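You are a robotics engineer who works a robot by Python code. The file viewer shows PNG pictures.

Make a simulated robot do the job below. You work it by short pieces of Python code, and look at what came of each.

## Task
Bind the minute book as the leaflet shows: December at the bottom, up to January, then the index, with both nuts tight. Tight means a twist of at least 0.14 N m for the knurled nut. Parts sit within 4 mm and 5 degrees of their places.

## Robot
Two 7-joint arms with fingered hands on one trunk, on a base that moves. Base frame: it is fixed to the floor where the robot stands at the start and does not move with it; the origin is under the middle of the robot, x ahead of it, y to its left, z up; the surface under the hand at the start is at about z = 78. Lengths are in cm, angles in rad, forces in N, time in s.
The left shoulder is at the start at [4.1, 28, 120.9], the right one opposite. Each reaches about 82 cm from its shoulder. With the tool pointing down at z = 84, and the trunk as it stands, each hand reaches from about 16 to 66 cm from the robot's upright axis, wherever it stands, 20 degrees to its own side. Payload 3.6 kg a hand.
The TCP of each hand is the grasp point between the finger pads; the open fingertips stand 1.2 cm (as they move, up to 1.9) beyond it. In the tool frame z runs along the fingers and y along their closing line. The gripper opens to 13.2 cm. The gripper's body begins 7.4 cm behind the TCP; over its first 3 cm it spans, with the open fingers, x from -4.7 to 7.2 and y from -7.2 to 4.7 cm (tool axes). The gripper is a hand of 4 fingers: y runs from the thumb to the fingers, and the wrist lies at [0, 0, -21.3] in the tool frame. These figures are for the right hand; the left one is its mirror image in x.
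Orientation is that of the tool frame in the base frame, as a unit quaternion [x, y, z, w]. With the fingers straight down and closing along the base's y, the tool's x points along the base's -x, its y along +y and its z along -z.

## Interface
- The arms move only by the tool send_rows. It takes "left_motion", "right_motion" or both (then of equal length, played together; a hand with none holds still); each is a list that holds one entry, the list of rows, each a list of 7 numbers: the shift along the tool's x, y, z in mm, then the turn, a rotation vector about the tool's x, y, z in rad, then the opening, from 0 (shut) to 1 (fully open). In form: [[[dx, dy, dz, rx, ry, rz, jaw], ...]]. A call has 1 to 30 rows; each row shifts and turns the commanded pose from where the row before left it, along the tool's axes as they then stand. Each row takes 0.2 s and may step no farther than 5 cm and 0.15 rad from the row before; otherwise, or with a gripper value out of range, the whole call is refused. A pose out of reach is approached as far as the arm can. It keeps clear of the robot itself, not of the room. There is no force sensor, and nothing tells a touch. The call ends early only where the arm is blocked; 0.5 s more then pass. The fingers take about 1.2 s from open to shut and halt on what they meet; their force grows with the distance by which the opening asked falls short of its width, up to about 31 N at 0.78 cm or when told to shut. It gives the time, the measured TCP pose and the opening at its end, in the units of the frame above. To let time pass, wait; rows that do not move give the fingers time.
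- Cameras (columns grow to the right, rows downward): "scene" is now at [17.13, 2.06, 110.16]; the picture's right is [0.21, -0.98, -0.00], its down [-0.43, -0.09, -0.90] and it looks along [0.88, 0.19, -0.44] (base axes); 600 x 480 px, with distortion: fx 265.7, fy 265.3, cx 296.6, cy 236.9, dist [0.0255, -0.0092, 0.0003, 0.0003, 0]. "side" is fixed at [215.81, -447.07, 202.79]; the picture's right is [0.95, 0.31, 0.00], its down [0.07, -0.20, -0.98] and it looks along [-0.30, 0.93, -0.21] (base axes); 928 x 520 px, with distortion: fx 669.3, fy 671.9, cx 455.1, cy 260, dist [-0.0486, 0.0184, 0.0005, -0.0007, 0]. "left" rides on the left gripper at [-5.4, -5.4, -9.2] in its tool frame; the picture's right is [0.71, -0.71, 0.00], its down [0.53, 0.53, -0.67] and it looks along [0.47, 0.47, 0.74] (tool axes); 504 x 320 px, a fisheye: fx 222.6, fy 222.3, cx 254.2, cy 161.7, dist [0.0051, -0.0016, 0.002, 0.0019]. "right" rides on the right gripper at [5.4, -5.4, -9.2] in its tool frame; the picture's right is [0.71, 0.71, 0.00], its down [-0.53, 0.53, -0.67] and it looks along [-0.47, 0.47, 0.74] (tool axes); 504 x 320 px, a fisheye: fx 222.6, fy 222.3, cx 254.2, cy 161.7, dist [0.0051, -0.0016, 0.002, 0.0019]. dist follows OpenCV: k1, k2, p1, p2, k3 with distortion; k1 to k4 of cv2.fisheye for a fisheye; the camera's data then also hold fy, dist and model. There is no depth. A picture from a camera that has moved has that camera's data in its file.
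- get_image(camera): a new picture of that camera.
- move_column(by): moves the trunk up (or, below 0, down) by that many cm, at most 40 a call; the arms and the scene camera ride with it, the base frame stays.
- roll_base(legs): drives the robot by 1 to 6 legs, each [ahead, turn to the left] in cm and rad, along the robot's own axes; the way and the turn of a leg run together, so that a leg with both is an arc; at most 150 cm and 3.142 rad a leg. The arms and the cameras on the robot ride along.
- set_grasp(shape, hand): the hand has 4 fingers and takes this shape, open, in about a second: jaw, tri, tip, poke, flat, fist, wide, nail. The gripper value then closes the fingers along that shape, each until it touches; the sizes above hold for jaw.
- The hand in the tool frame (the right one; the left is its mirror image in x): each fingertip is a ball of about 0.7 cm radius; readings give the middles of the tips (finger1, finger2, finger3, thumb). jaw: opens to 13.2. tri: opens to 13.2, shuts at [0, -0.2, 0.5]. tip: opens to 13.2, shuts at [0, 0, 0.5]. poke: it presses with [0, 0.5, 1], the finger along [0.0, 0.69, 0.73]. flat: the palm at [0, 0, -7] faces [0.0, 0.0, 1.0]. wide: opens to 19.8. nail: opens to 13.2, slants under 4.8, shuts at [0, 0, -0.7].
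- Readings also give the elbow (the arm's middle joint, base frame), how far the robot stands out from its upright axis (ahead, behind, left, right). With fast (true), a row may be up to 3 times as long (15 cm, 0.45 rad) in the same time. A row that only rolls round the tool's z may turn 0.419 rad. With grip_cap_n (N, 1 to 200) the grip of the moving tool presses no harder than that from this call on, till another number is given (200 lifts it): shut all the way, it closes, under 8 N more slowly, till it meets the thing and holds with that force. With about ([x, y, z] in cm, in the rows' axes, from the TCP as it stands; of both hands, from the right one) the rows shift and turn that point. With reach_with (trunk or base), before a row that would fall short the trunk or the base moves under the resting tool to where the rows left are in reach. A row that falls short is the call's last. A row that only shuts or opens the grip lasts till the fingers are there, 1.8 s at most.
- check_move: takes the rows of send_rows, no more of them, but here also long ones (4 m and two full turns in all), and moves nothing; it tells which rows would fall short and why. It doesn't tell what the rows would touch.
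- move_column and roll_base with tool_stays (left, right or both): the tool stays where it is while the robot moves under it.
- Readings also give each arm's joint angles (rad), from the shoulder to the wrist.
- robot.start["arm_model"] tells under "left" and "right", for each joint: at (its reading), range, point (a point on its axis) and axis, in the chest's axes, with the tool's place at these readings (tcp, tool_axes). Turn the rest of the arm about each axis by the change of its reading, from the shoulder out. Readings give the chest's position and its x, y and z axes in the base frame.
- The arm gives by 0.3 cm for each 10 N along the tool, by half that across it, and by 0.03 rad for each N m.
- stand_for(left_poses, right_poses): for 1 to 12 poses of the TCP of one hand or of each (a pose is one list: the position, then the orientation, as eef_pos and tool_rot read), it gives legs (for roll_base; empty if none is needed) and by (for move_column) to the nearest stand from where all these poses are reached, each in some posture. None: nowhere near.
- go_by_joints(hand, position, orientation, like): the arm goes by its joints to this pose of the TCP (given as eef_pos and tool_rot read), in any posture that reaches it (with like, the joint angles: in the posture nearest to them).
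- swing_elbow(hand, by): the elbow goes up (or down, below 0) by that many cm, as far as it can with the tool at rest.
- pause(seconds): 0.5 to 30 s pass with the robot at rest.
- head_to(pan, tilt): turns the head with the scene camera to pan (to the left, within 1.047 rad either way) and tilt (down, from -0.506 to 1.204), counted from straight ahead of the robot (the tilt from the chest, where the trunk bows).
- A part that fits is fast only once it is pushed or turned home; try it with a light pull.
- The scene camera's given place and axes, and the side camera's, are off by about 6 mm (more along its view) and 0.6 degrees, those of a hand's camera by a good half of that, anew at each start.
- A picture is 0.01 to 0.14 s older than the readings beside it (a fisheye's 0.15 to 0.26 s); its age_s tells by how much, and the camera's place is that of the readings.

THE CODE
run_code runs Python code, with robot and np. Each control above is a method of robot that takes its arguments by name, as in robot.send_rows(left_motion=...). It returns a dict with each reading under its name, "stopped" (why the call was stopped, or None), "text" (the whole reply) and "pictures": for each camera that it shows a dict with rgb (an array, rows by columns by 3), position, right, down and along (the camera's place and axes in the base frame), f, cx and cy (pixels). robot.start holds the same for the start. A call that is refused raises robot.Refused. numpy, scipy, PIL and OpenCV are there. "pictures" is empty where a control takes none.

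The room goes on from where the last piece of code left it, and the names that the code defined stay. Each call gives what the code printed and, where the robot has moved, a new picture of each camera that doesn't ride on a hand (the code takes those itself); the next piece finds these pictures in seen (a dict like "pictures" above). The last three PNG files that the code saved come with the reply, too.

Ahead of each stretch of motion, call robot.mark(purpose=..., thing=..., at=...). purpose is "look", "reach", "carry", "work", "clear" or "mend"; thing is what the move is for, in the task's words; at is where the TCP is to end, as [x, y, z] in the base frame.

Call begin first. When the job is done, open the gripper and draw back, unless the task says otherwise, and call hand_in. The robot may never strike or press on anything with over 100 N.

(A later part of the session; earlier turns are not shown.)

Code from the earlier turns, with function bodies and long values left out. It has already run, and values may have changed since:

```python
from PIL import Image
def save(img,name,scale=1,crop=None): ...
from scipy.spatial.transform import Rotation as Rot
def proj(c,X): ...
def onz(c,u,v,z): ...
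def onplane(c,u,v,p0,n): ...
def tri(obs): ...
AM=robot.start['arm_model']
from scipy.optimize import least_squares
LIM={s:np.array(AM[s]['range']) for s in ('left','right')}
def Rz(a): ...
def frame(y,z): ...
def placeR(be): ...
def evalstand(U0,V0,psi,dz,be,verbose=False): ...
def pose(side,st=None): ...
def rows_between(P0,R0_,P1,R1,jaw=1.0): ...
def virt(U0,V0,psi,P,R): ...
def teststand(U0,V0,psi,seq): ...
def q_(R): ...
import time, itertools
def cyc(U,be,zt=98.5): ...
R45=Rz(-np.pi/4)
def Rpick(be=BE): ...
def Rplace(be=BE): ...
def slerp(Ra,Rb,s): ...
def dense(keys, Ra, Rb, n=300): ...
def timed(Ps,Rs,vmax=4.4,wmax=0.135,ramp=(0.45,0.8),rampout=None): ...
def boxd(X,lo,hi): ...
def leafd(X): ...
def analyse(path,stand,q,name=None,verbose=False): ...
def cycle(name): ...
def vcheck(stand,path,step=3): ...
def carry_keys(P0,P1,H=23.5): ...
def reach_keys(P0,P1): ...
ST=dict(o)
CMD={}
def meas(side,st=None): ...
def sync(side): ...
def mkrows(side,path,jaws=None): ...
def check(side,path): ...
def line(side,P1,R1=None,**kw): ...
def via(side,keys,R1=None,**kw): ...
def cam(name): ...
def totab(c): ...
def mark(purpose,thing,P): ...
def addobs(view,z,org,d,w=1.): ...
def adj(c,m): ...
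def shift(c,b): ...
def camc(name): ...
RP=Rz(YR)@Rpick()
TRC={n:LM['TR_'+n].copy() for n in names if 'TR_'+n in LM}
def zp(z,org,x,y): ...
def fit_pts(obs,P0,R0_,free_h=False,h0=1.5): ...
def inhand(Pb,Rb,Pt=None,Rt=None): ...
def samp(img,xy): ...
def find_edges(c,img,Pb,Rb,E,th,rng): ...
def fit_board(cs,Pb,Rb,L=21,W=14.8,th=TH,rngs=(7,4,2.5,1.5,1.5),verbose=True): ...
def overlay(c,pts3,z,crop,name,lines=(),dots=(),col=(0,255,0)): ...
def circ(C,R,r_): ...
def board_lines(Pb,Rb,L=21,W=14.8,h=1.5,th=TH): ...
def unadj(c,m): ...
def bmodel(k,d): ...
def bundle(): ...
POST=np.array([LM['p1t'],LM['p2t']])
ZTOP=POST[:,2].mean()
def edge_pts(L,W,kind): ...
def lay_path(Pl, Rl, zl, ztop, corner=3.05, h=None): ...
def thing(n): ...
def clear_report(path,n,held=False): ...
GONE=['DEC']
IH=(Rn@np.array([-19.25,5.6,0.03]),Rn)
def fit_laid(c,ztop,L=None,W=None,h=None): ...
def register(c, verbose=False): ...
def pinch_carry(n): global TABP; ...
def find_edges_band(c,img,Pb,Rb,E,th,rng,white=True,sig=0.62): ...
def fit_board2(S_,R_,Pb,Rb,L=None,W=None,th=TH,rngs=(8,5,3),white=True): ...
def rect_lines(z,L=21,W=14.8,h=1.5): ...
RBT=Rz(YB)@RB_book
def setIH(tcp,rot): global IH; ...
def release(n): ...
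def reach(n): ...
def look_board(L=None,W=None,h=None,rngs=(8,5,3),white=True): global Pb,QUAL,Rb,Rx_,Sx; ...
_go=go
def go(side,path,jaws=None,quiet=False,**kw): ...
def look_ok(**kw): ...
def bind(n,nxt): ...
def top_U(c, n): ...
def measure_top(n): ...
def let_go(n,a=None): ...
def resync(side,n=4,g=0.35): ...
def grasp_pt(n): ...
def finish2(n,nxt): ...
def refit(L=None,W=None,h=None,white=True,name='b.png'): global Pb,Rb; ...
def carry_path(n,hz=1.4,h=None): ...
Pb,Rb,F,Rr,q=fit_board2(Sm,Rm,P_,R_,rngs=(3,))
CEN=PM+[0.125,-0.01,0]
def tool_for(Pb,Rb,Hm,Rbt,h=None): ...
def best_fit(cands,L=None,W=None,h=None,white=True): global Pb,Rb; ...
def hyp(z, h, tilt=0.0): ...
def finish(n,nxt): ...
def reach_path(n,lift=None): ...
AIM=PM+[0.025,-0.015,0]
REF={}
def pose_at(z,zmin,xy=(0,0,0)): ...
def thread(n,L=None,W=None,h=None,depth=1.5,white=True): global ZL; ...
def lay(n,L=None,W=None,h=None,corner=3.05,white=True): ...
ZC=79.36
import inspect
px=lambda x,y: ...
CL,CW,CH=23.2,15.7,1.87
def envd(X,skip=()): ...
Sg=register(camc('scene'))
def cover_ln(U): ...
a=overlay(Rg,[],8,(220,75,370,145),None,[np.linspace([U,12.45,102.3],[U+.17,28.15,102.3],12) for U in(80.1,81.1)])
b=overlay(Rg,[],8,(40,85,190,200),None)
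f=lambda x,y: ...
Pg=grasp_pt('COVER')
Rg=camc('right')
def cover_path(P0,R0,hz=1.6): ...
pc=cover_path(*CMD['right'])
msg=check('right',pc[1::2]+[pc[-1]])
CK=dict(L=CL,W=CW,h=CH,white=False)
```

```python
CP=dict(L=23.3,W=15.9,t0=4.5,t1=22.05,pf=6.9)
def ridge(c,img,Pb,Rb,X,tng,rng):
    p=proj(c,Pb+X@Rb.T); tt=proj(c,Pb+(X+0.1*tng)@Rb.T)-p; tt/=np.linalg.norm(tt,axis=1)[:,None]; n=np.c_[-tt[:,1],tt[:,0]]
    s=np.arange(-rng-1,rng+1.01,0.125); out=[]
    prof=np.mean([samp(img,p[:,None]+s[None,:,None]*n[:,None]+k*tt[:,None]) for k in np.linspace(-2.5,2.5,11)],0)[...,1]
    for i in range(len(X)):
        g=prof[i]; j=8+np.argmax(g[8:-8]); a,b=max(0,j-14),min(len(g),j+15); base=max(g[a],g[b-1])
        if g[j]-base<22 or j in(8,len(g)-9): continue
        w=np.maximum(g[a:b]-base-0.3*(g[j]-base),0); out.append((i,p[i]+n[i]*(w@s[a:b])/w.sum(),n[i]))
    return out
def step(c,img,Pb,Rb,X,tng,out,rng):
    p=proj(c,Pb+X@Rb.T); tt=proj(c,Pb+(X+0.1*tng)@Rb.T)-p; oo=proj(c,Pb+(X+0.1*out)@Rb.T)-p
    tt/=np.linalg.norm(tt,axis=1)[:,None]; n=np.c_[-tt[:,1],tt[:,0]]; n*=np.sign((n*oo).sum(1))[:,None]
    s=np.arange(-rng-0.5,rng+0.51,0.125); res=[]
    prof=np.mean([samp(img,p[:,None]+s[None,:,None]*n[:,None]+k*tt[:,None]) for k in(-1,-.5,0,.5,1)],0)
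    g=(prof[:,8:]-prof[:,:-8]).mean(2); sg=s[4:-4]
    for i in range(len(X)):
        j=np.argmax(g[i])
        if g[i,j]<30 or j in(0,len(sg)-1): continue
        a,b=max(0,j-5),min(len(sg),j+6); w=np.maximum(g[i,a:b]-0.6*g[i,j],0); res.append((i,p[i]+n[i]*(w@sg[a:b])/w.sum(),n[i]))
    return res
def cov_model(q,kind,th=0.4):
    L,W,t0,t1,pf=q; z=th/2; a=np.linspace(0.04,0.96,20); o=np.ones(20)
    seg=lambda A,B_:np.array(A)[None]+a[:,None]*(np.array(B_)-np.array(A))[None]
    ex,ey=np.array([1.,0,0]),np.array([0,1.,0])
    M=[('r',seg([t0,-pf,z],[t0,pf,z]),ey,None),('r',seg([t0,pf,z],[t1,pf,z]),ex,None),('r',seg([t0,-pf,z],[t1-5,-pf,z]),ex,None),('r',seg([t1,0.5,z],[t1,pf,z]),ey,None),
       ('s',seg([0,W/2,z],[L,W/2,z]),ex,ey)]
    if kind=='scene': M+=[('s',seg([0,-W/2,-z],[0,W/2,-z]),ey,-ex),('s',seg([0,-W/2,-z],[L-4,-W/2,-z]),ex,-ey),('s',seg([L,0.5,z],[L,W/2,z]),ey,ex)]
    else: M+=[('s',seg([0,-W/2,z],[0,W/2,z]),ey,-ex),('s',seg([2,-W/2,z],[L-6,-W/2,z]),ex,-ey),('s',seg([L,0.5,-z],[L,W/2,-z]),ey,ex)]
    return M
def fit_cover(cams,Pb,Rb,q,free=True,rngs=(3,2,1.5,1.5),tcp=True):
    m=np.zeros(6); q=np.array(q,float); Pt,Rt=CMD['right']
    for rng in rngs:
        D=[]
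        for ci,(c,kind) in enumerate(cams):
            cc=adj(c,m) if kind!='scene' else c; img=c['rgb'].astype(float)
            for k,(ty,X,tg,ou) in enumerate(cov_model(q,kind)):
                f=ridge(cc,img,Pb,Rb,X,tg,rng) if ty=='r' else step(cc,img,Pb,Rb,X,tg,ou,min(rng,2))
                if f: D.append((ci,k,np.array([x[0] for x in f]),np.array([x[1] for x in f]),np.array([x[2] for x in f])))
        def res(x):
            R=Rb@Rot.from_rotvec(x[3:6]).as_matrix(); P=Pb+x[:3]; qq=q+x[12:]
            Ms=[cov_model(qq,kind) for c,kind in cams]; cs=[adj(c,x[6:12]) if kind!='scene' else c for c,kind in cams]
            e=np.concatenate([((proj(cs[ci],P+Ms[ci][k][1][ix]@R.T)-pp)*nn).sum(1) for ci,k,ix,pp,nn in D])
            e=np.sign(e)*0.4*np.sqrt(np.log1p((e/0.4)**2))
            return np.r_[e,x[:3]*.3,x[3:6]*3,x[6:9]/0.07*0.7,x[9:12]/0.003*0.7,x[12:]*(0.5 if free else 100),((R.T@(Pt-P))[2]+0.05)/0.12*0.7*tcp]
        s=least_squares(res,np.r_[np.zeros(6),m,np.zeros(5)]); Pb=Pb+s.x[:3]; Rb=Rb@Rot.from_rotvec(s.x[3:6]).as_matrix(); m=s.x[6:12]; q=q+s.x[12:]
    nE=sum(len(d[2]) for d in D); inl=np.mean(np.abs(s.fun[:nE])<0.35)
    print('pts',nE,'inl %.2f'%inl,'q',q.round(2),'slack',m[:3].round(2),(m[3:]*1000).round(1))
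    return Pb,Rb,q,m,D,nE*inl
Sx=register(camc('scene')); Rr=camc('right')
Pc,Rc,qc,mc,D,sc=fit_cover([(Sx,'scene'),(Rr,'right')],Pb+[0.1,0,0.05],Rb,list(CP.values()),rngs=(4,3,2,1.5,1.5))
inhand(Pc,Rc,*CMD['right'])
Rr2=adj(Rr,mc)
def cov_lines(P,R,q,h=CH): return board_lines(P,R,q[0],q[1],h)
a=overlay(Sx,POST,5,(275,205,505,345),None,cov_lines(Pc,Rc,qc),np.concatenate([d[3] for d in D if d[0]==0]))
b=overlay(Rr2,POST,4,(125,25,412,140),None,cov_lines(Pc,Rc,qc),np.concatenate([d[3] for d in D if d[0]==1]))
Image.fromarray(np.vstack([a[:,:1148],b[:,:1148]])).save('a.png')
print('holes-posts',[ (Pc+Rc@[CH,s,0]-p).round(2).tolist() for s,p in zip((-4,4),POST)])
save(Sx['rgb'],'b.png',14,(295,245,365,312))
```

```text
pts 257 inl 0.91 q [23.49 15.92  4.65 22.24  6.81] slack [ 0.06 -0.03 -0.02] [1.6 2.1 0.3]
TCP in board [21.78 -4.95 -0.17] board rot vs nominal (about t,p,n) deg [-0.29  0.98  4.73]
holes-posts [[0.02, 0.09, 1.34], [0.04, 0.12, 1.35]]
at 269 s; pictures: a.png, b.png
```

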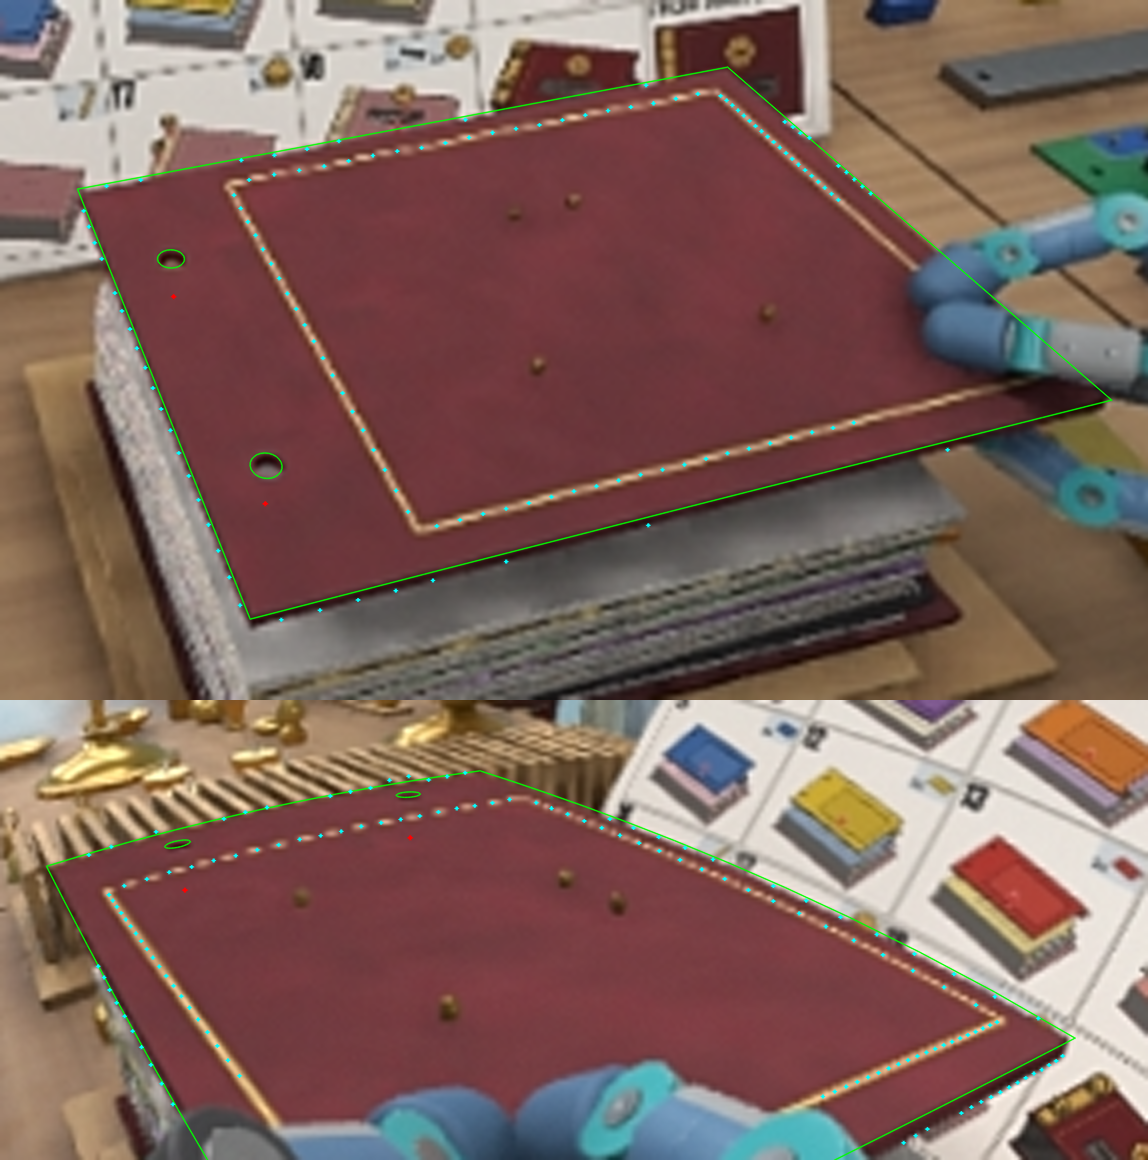

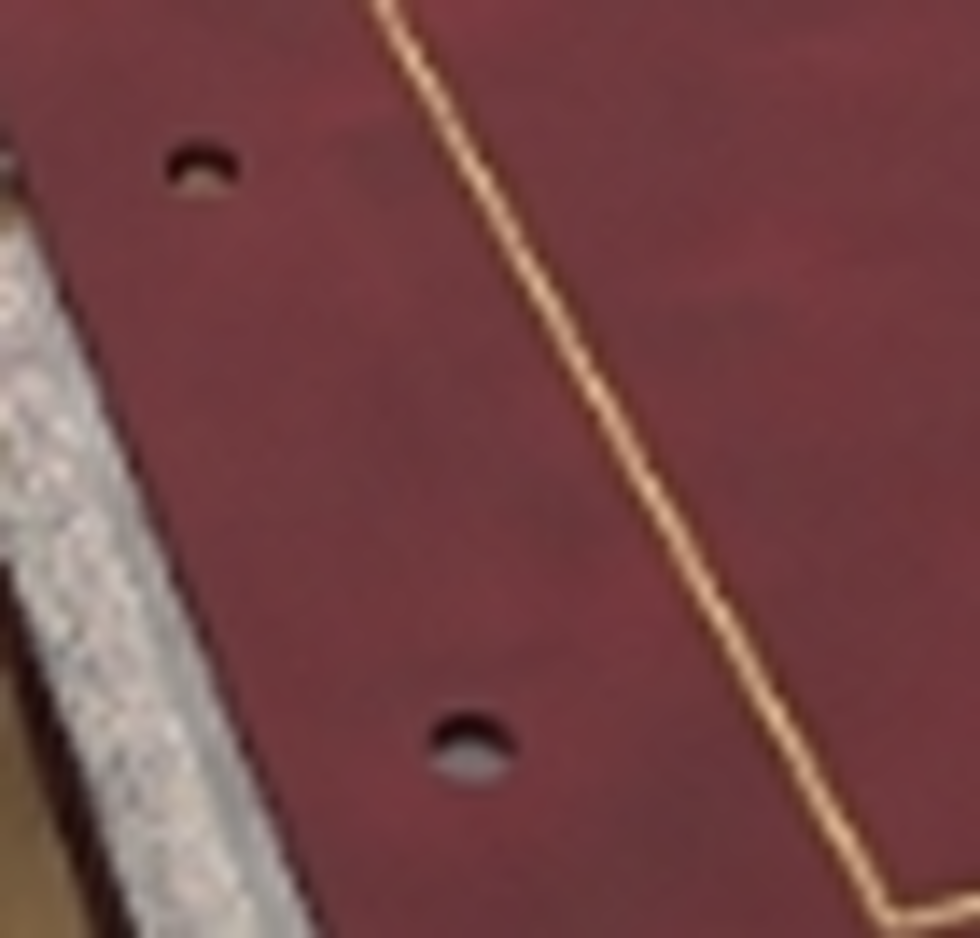

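```python
def inb(c,u,v,P,R,z=0.2): return R.T@(onplane(c,u,v,P+R[:,2]*z,R[:,2])-P)
for p in((471,747),(202,170)): print('hole',inb(Sx,*zp(14,(295,245),*p),Pc,Rc).round(3))
a=overlay(Sx,[],12,(365,235,445,290),None); b=overlay(Rr2,[],10,(190,60,286,115),None)
Image.fromarray(np.vstack([a,b])).save('a.png')
PINS_S=[(537,366),(768,313),(514,214),(573,202)]; PINS_R=[(301,898-700),(448,1008-700),(565,879-700),(617,904-700)]
for ps,pr in zip(PINS_S,PINS_R):
    X,e=tri([(Sx,*zp(5,(275,205),*ps)),(Rr2,*zp(4,(125,25),*pr))]); print((Rc.T@(X-Pc)).round(2),e)
```

```text
hole [ 1.91 -4.06  0.2 ]
hole [1.88 3.9  0.2 ]
[ 9.96 -2.99  0.34] [array([-0., -0.]), array([-0.,  0.])]
[17.   -3.02  0.38] [array([0. , 0.1]), array([ 0.2, -0.2])]
[12.45  2.79  0.34] [array([0., 0.]), array([ 0., -0.])]
[14.44  2.79  0.35] [array([0., 0.]), array([ 0., -0.])]
at 269 s; pictures: a.png
```

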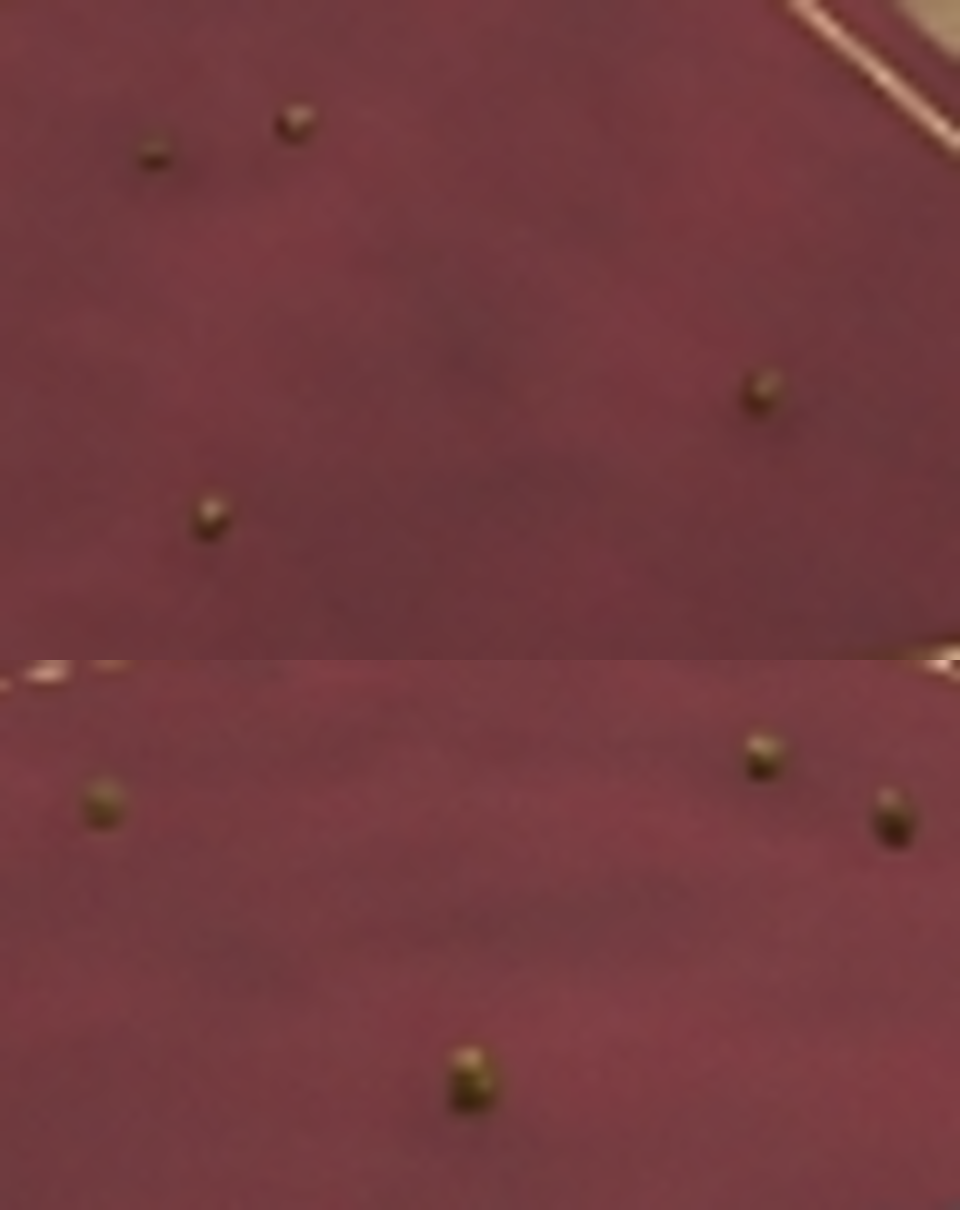

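```python
CH=1.89; QC=qc.copy()
Pb,Rb=Pc+Rc@[0,-0.04,0],Rc
zt=ZC+0.4*len(GONE); zm=zt+2.5
H0=np.array([AIM[0],AIM[1],ZTOP]); P1,R1=tool_for(Pb,Rb,H0,RBT,CH); REF.update(arm=P1-H0,R=R1,off=np.zeros(3))
print(P1,REF['arm'],CMD['right'][0])
go('right',[pose_at(ZTOP+z,zm) for z in [0.8,0.35,-0.2,-0.8,-1.5]])
def cover_look(zs):
    global Pc,Rc
    time.sleep(0.3); S_=register(camc('scene')); Rr=camc('right'); best=None
    for z in zs:
        Pt=CMD['right'][0]; th=np.arcsin((Pt[2]+0.1-z)/19.9); R=Rot.from_rotvec(-RBT[:,1]*th).as_matrix()@RBT; P=np.array([CEN[0],CEN[1],z])-R@[CH,0,0]
        try: r_=fit_cover([(S_,'scene'),(Rr,'right')],P,R,QC,free=False,rngs=(4,3,2,1.5))
        except Exception as e: print(e); continue
        if best is None or r_[5]>best[5]: best=r_
        if r_[5]>215: break
    Pc,Rc,_,m,D,sc=best
    print('score %d holes-posts'%sc,[(Pc+Rc@[CH,s,0]-p).round(2).tolist() for s,p in zip((-4,4),POST)])
    a=overlay(S_,[],5,(275,205,505,350),None,cov_lines(Pc,Rc,QC)[:1]); b=overlay(Rr,[],4,(125,15,413,120),None); Image.fromarray(np.vstack([a,b[:,:1150]])).save('b.png')
cover_look([ZTOP-1.5,ZTOP-0.6,ZTOP])
```

```text
[ 45.01 -21.65  86.73] [ -5.11 -19.84  -0.17] [ 45.11 -21.59  88.5 ]
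t 270.3 rows 5 TCP [ 44.95 -21.54  87.2 ] err [-0.06  0.05  0.14] [ 4.  2. -1.] w 0.79 q [-0.64  0.01  0.69  1.7   1.97 -1.42  0.44] elbow [ 10. -26. 101.] stopped None
pts 241 inl 0.85 q [23.49 15.93  4.65 22.24  6.81] slack [ 0.06 -0.07  0.08] [1.9 2.4 1.6]
pts 240 inl 0.85 q [23.49 15.93  4.65 22.24  6.81] slack [ 0.06 -0.07  0.08] [1.8 2.4 1.7]
pts 241 inl 0.85 q [23.49 15.93  4.65 22.24  6.81] slack [ 0.06 -0.07  0.08] [1.9 2.4 1.6]
score 205 holes-posts [[0.18, -0.05, -0.76], [0.2, -0.11, -0.67]]
at 270 s; pictures: scene, side, b.png
```

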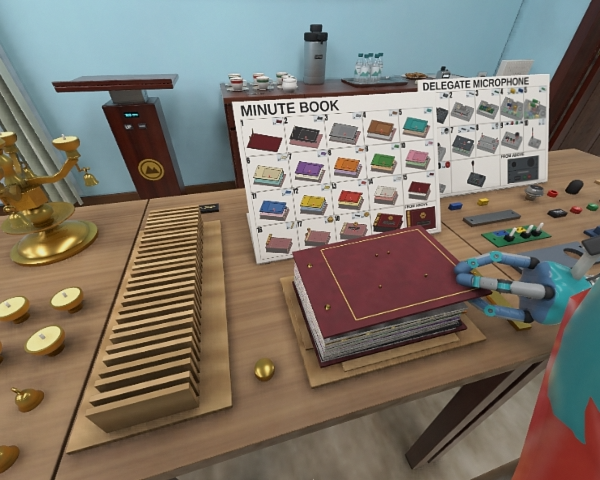

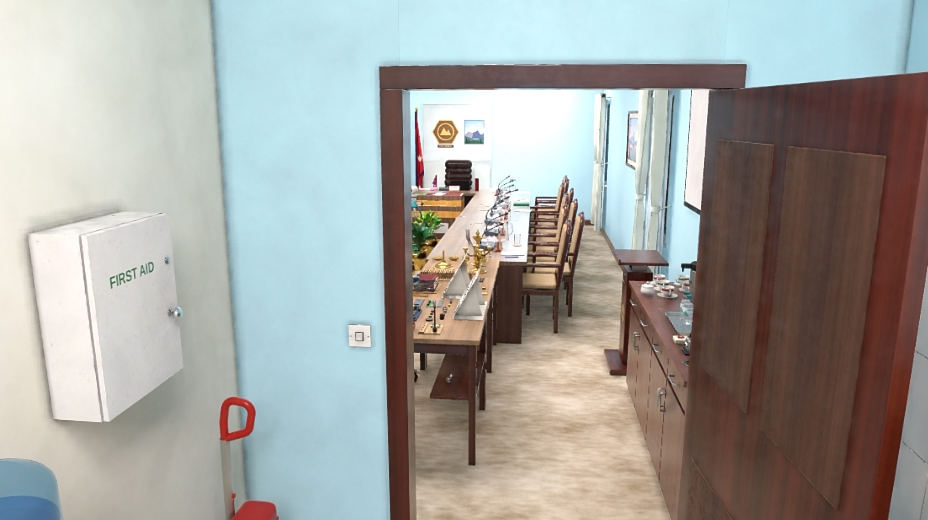

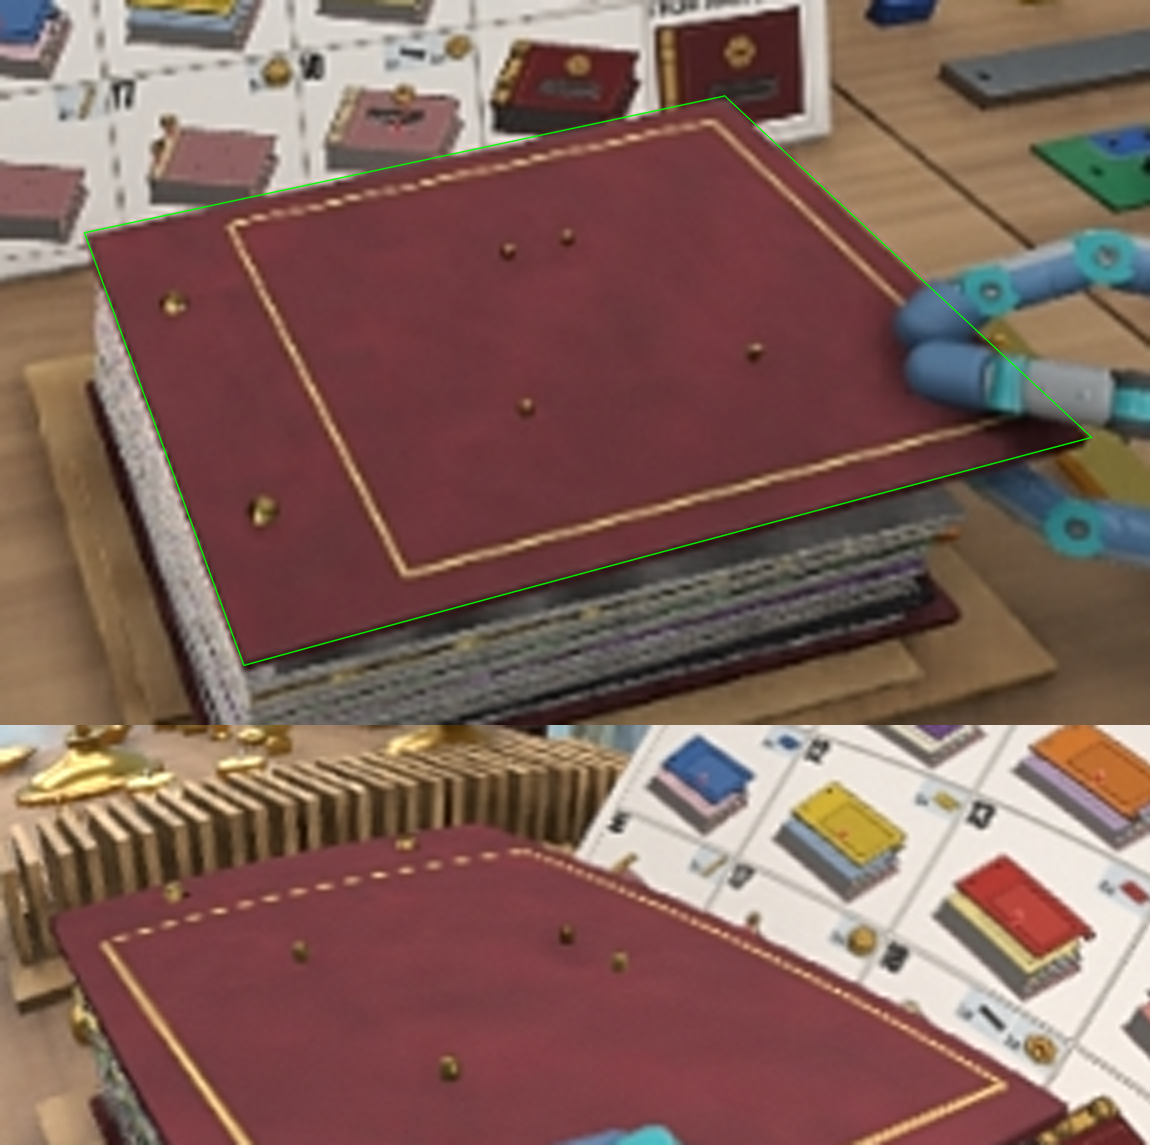

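```python
s=np.array([-0.09,0.09,0]); ZL=ZTOP-1.5
mark('mend',thing('COVER'),CMD['right'][0]+s)
go('right',[pose_at(ZL+0.4,zm,0.7*s),pose_at(ZL+0.4,zm,1.2*s),pose_at(ZL,zm,s)]); REF['off']=REF['off']+s
cover_look([ZTOP-1.5,ZTOP-0.6])
```

```text
t 272.1 rows 3 TCP [ 45.09 -21.36  87.04] err [ 0.18  0.13 -0.02] [-2.  3.  1.] w 0.78 q [-0.64  0.01  0.68  1.7   1.97 -1.42  0.44] elbow [ 10. -26. 101.] stopped None
pts 247 inl 0.85 q [23.49 15.92  4.65 22.24  6.81] slack [ 0.07 -0.07  0.11] [0.8 2.  1.5]
pts 246 inl 0.85 q [23.49 15.92  4.65 22.24  6.81] slack [ 0.07 -0.07  0.11] [0.8 2.  1.6]
score 210 holes-posts [[-0.01, 0.06, -1.41], [0.01, 0.05, -1.44]]
at 272 s; pictures: scene, side, b.png
```

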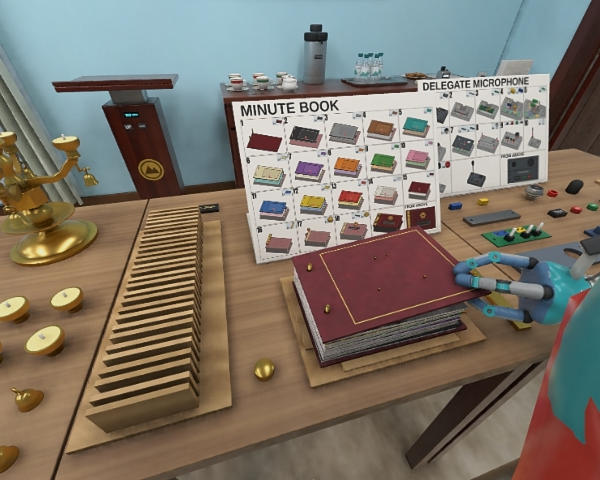

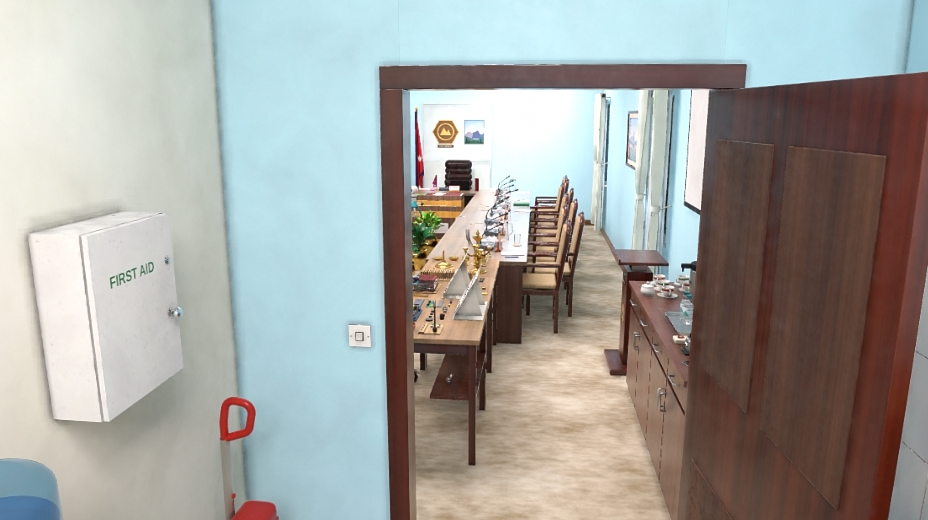

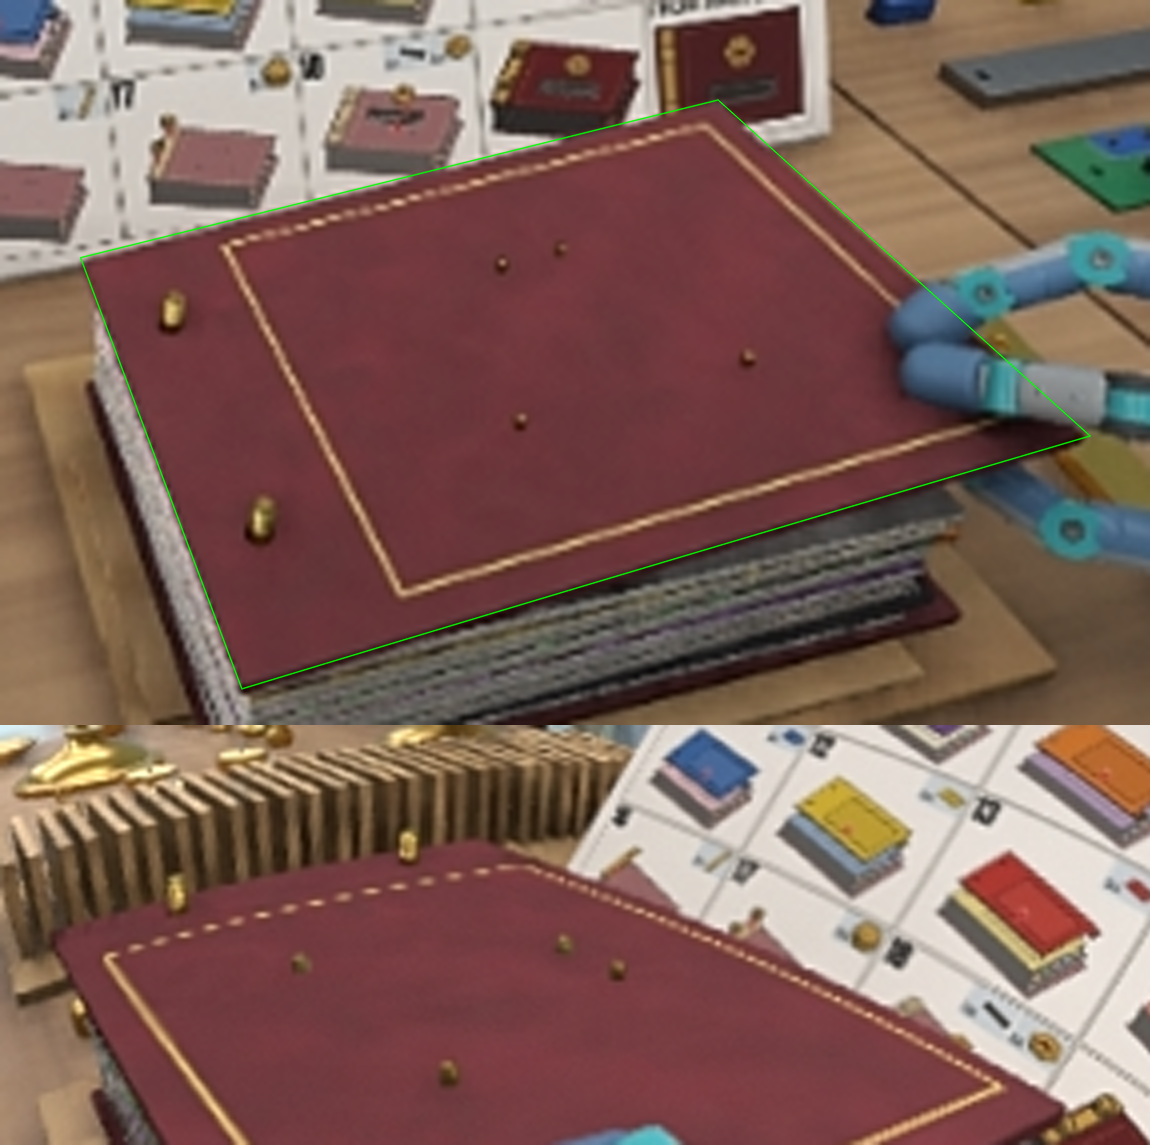

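```python
R_covheld=camc('right')
REF['off']=REF['off']+np.array([0.04,-0.03,0])
mark('carry',thing('COVER'),pose_at(zt+0.42,zm)[0])
go('right',[pose_at(zt+0.42,zm-0.1)])
GONE.append('COVER'); release('COVER')
time.sleep(0.3); S1=register(camc('scene')); R1_=camc('right')
P_=np.array([CEN[0],CEN[1],zt+0.2])-RBT@[CH,0,0]
PCV,RCV,_,m,D,sc=fit_cover([(S1,'scene'),(R1_,'right')],P_,RBT,QC,free=False,rngs=(4,3,2,1.5),tcp=False)
print('holes-posts',[(PCV+RCV@[CH,s,0]-p).round(2).tolist() for s,p in zip((-4,4),POST)],Rot.from_matrix(RBT.T@RCV).as_rotvec(degrees=True))
a=overlay(S1,[],4,(275,215,560,380),None,cov_lines(P_,RBT,QC)[:1]); b=overlay(R1_,[],4,(125,15,410,150),None); Image.fromarray(np.vstack([a,b])).save('b.png')
```

```text
t 272.8 rows 1 TCP [ 45.07 -21.42  87.  ] err [0.12 0.08 0.04] [ 3. -1.  2.] w 0.72 q [-0.64  0.01  0.68  1.7   1.96 -1.42  0.43] elbow [ 10. -26. 101.] stopped None
t 275.9 rows 5 TCP [ 44.76 -25.75  86.43] err [ 0.01  0.   -0.03] [ 6. -3.  2.] w 2.19 q [-0.62  0.1   0.74  1.57  2.02 -1.49  0.39] elbow [ 11. -28. 100.] stopped None
pts 262 inl 0.95 q [23.49 15.92  4.65 22.25  6.82] slack [ 0.05 -0.07  0.06] [1.1 1.6 2.1]
holes-posts [[0.04, -0.06, -1.97], [0.07, -0.09, -1.97]] [-0.14  0.23  0.03]
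at 276 s; pictures: scene, side, b.png
```

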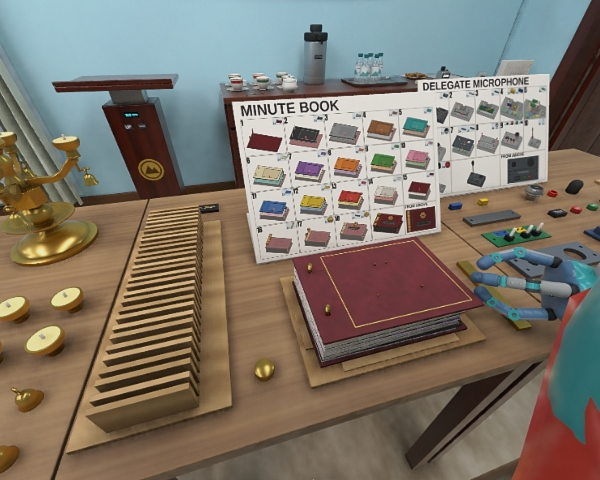

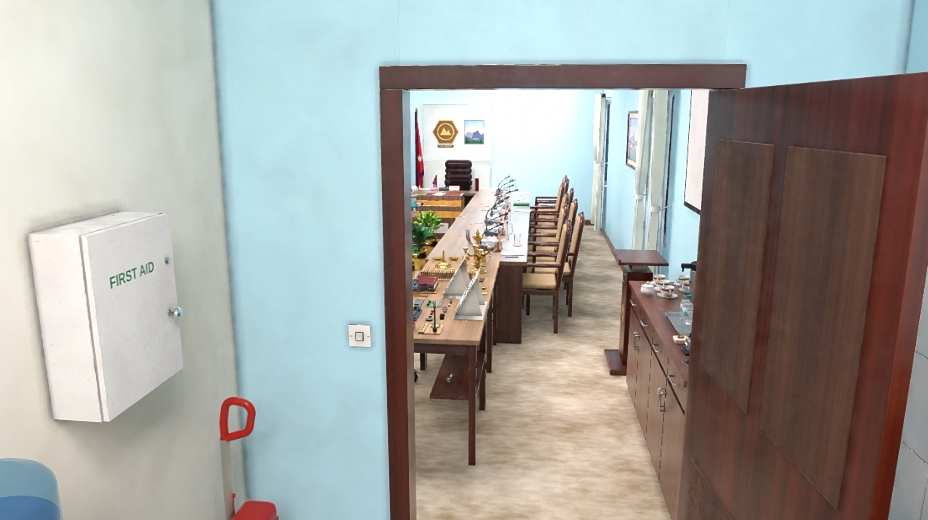

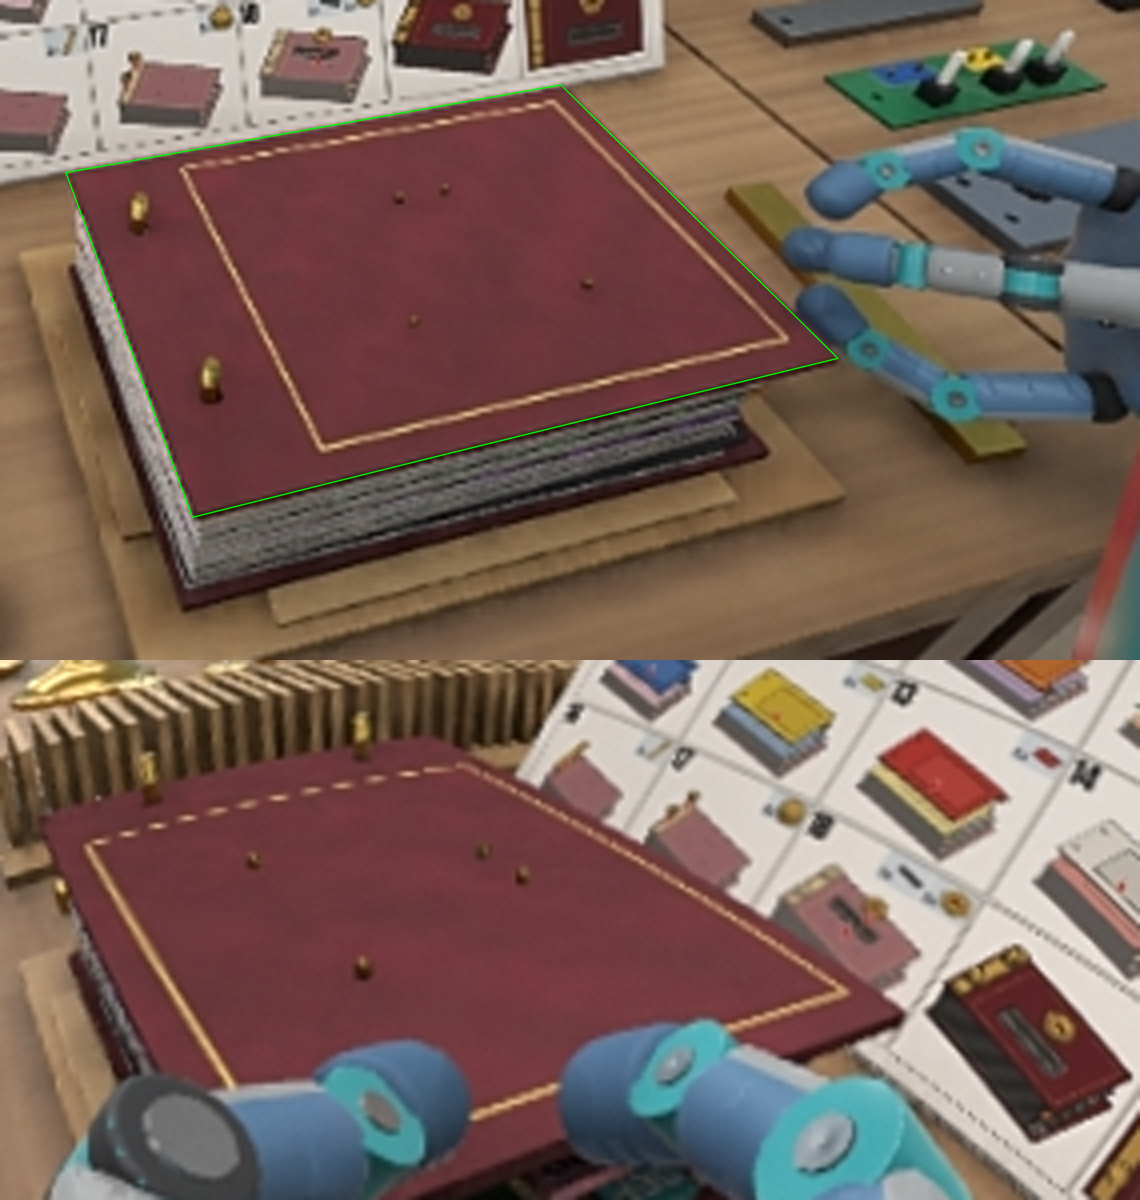

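```python
print({k:v for k,v in ST.items() if k!='pictures' and k!='text'}.keys())
print(ST['text'][:1500])
print(LIM['right'].round(2).tolist(),LIM['left'].round(2).tolist())
print(np.array(AM['right']['axis']).round(2).tolist(),np.array(AM['right']['point']).round(1).tolist(),AM['right']['at'])
a=overlay(Sg,[],12,(450,255,540,335),None)
Image.fromarray(a).save('a.png')
b=overlay(S1,[],20,(245,352,285,388),None); Image.fromarray(b).save('b.png')
c=overlay(R1_,[],10,(270,60,400,180),None); Image.fromarray(c).save('c.png')
```

```text
dict_keys(['stopped', 't', 'left_eef_pos', 'left_tool_rot', 'left_width', 'left_shape', 'left_fingertips', 'left_joint angles', 'left_elbow', 'right_eef_pos', 'right_tool_rot', 'right_width', 'right_shape', 'right_fingertips', 'right_joint angles', 'right_elbow', "right joints allow a turn about the tool's z of", 'trunk travel left (down, up)', 'robot x, y, heading', 'stands out', 'chest position', 'chest axes', 'head pan, tilt'])
t: 275.9
left_eef_pos: [18.0, 60.26, 121.09]
left_tool_rot: [-0.32, 0.947, 0.0, 0.0]
left_width: 13.22
left_shape: jaw
left_fingertips: [[-7.31, 0.06, 0.5], [0.02, 7.3, 0.52], [7.24, -0.02, 0.54], [-0.04, -7.28, 0.49]]
left_joint angles: [1.086, 1.339, -0.508, 1.976, -1.333, 2.011, -0.641]
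left_elbow: [-7.69, 64.77, 129.77]
right_eef_pos: [48.98, -16.34, 86.43]
right_tool_rot: [0.721, 0.17, 0.393, -0.545]
right_width: 2.19
right_shape: jaw
right_fingertips: [[1.8, 0.03, 0.6], [0.06, 1.8, 0.52], [-1.74, 0.02, 0.5], [-0.09, -1.73, 0.47]]
right_joint angles: [-0.623, 0.098, 0.738, 1.571, 2.023, -1.487, 0.389]
right_elbow: [16.36, -25.58, 100.49]
right joints allow a turn about the tool's z of: [3.142, -3.491]
trunk travel left (down, up): [-54.1, 13.5]
robot x, y, heading: [9.75, 8.83, 0.654]
stands out: [45.9, 25.1, 61.9, 60.3]
chest position: [9.61, 9.22, 126.42]
chest axes: [[0.7955, 0.6059, -0.0052], [-0.6059, 0.7955, 0.0], [0.0042, 0.0032, 1.0]]
head pan, tilt: [-0.719, 0.66]
[[-1.15, 2.97], [-0.4, 2.57], [-2.57, 2.57], [0.03, 2.51], [-2.86, 2.86], [-2.01, 2.01], [-3.0, 3.0]] [[-1.15, 2.97], [-0.4, 2.57], [-2.57, 2.57], [0.03, 2.51], [-2.86, 2.86], [-2.01, 2.01], [-3.0, 3.0]]
[[-0.0, -0.96, 0.3], [-0.02, -0.3, -0.96], [1.0, -0.02, -0.01], [0.01, -0.32, 0.95], [0.11, 0.94, 0.31], [0.99, -0.12, 0.02], [0.02, -0.0, -1.0]] [[1.9, -21.5, 0.2], [3.9, -27.7, 2.0], [13.3, -27.8, 1.9], [35.2, -25.4, 2.6], [39.1, -17.0, 5.4], [41.2, 1.4, 11.5], [41.3, 1.4, 6.0]] [1.55422, 0.31119, -0.94859, 1.47917, 1.51163, -1.88862, -0.11956]
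at 276 s; pictures: a.png, b.png, c.png
```

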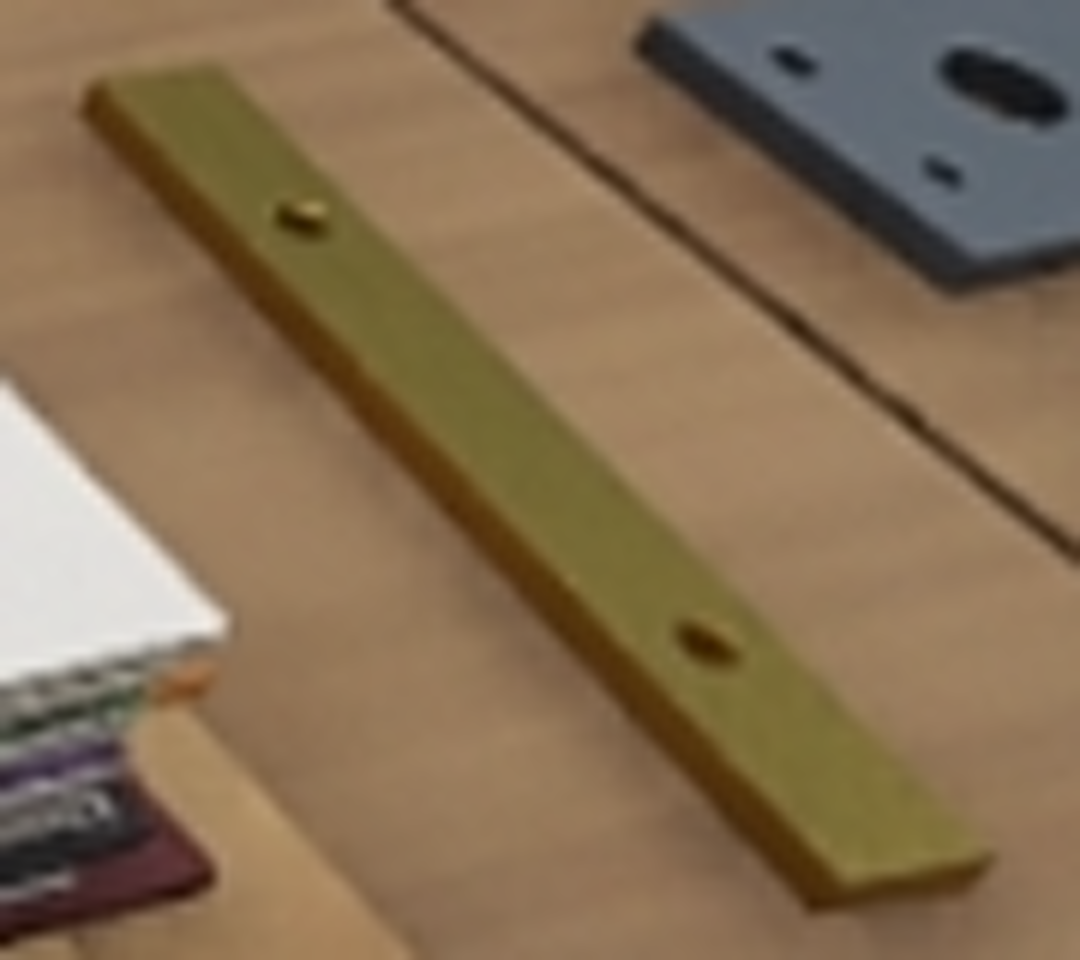

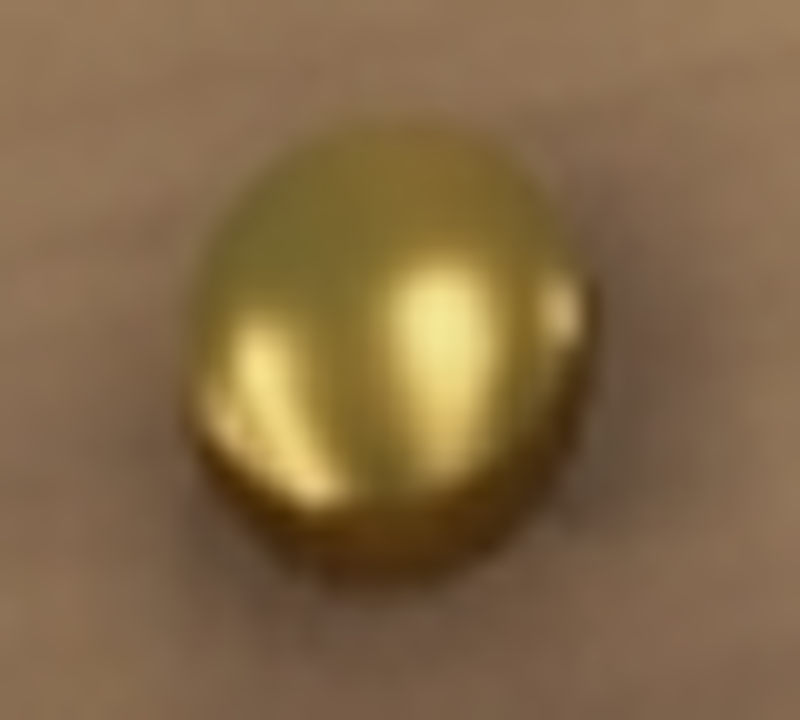

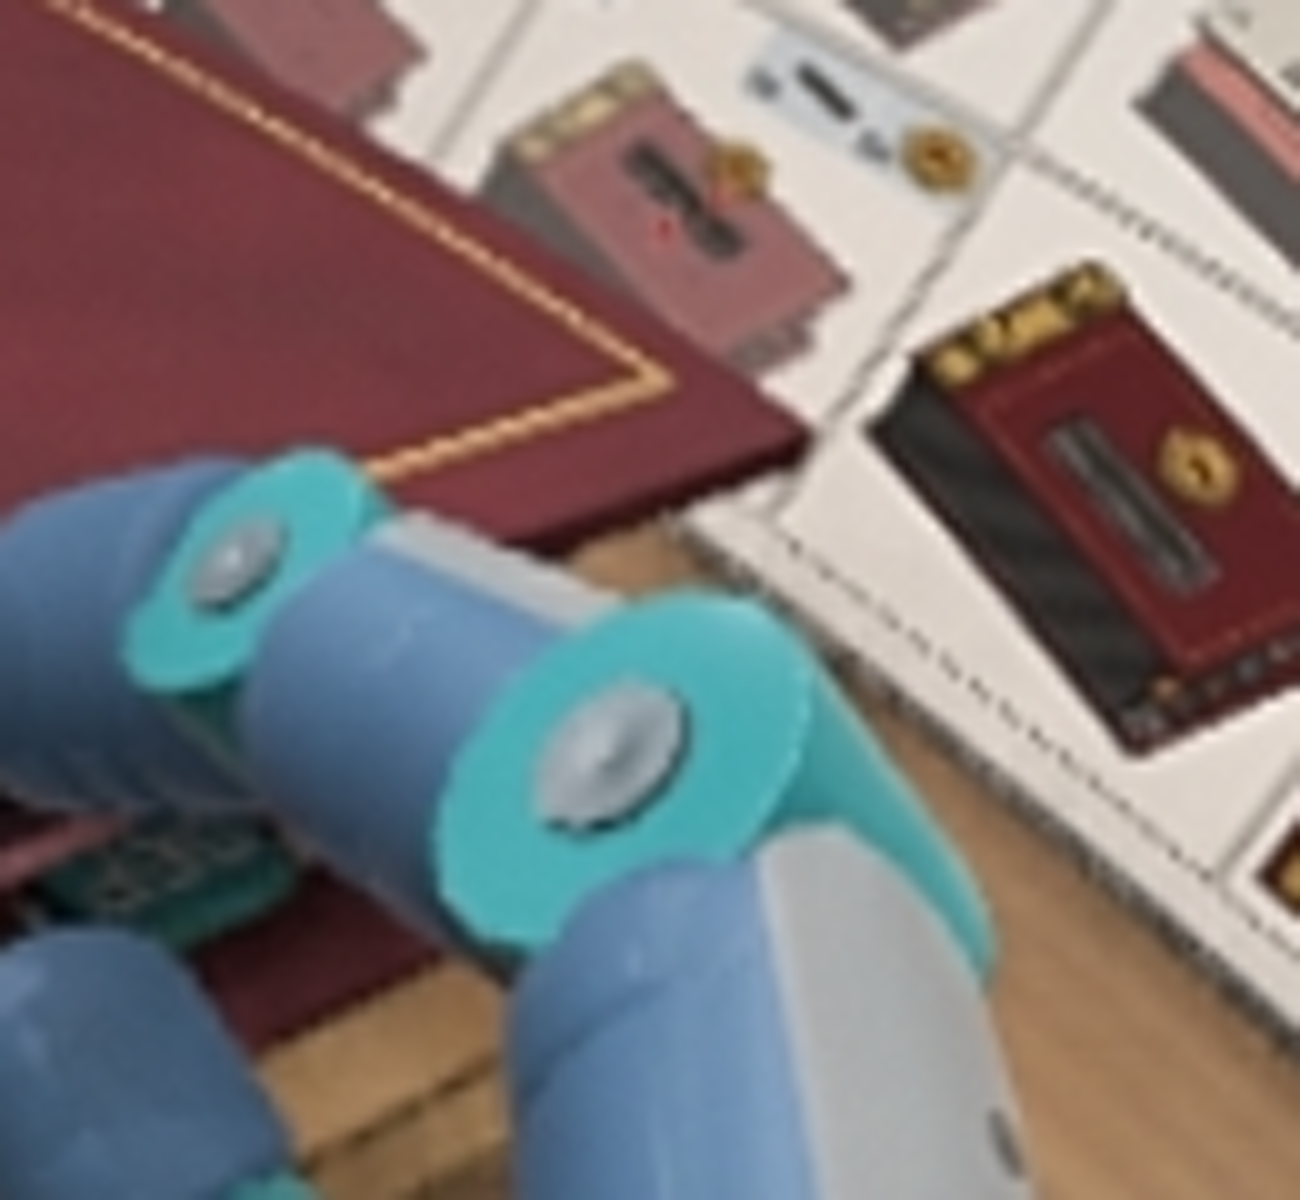

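```python
f=lambda x,y:zp(12,(450,255),x,y)
obs=[((1,1,1),f(100,82)),((1,-1,1),f(222,63)),((-1,-1,1),f(995,855)),((-1,1,1),f(843,885)),((-1,1,0),f(817,912)),((1,1,0),f(80,110)),((-1,-1,0),f(975,882))]
def res(x):
    u,v,yaw,L,W,H,z0=x; R=Rz(yaw); r=[]
    for (a,b,c),p in obs: r+=list(proj(Sg,np.array([u,v,z0])+R@[a*L/2,b*W/2,c*H])[0]-p)
    for s,p in((4,f(303,217)),(-4,f(706,642))): r+=list(proj(Sg,np.array([u,v,z0])+R@[s,0,H])[0]-p)
    return np.r_[r,(z0-78.15)/0.1*0.3]
s=least_squares(res,[47.5,-33,-0.1,16,2.2,0.6,78.15]); print(s.x.round(3),np.abs(s.fun).max()); STRIP=s.x.copy()
print(CMD['right'][1].round(2))
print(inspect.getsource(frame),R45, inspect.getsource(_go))
```

```text
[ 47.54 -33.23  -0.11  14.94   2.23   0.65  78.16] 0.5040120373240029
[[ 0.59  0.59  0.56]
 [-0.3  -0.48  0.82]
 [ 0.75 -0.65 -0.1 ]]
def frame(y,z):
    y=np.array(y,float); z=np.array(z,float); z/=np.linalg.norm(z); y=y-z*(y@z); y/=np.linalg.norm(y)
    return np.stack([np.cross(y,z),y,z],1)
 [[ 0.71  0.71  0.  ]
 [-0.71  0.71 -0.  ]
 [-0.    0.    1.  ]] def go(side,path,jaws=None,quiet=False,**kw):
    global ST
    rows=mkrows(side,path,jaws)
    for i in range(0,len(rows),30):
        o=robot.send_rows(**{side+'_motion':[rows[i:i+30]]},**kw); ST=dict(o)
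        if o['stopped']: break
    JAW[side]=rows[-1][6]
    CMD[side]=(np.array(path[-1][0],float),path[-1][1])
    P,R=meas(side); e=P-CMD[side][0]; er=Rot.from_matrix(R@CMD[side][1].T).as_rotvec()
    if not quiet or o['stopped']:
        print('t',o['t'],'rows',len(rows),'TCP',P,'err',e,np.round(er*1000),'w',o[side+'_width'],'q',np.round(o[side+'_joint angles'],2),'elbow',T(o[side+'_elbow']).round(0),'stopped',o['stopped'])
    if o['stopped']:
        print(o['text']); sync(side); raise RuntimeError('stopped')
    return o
at 276 s; pictures: none, as the robot has not moved
```

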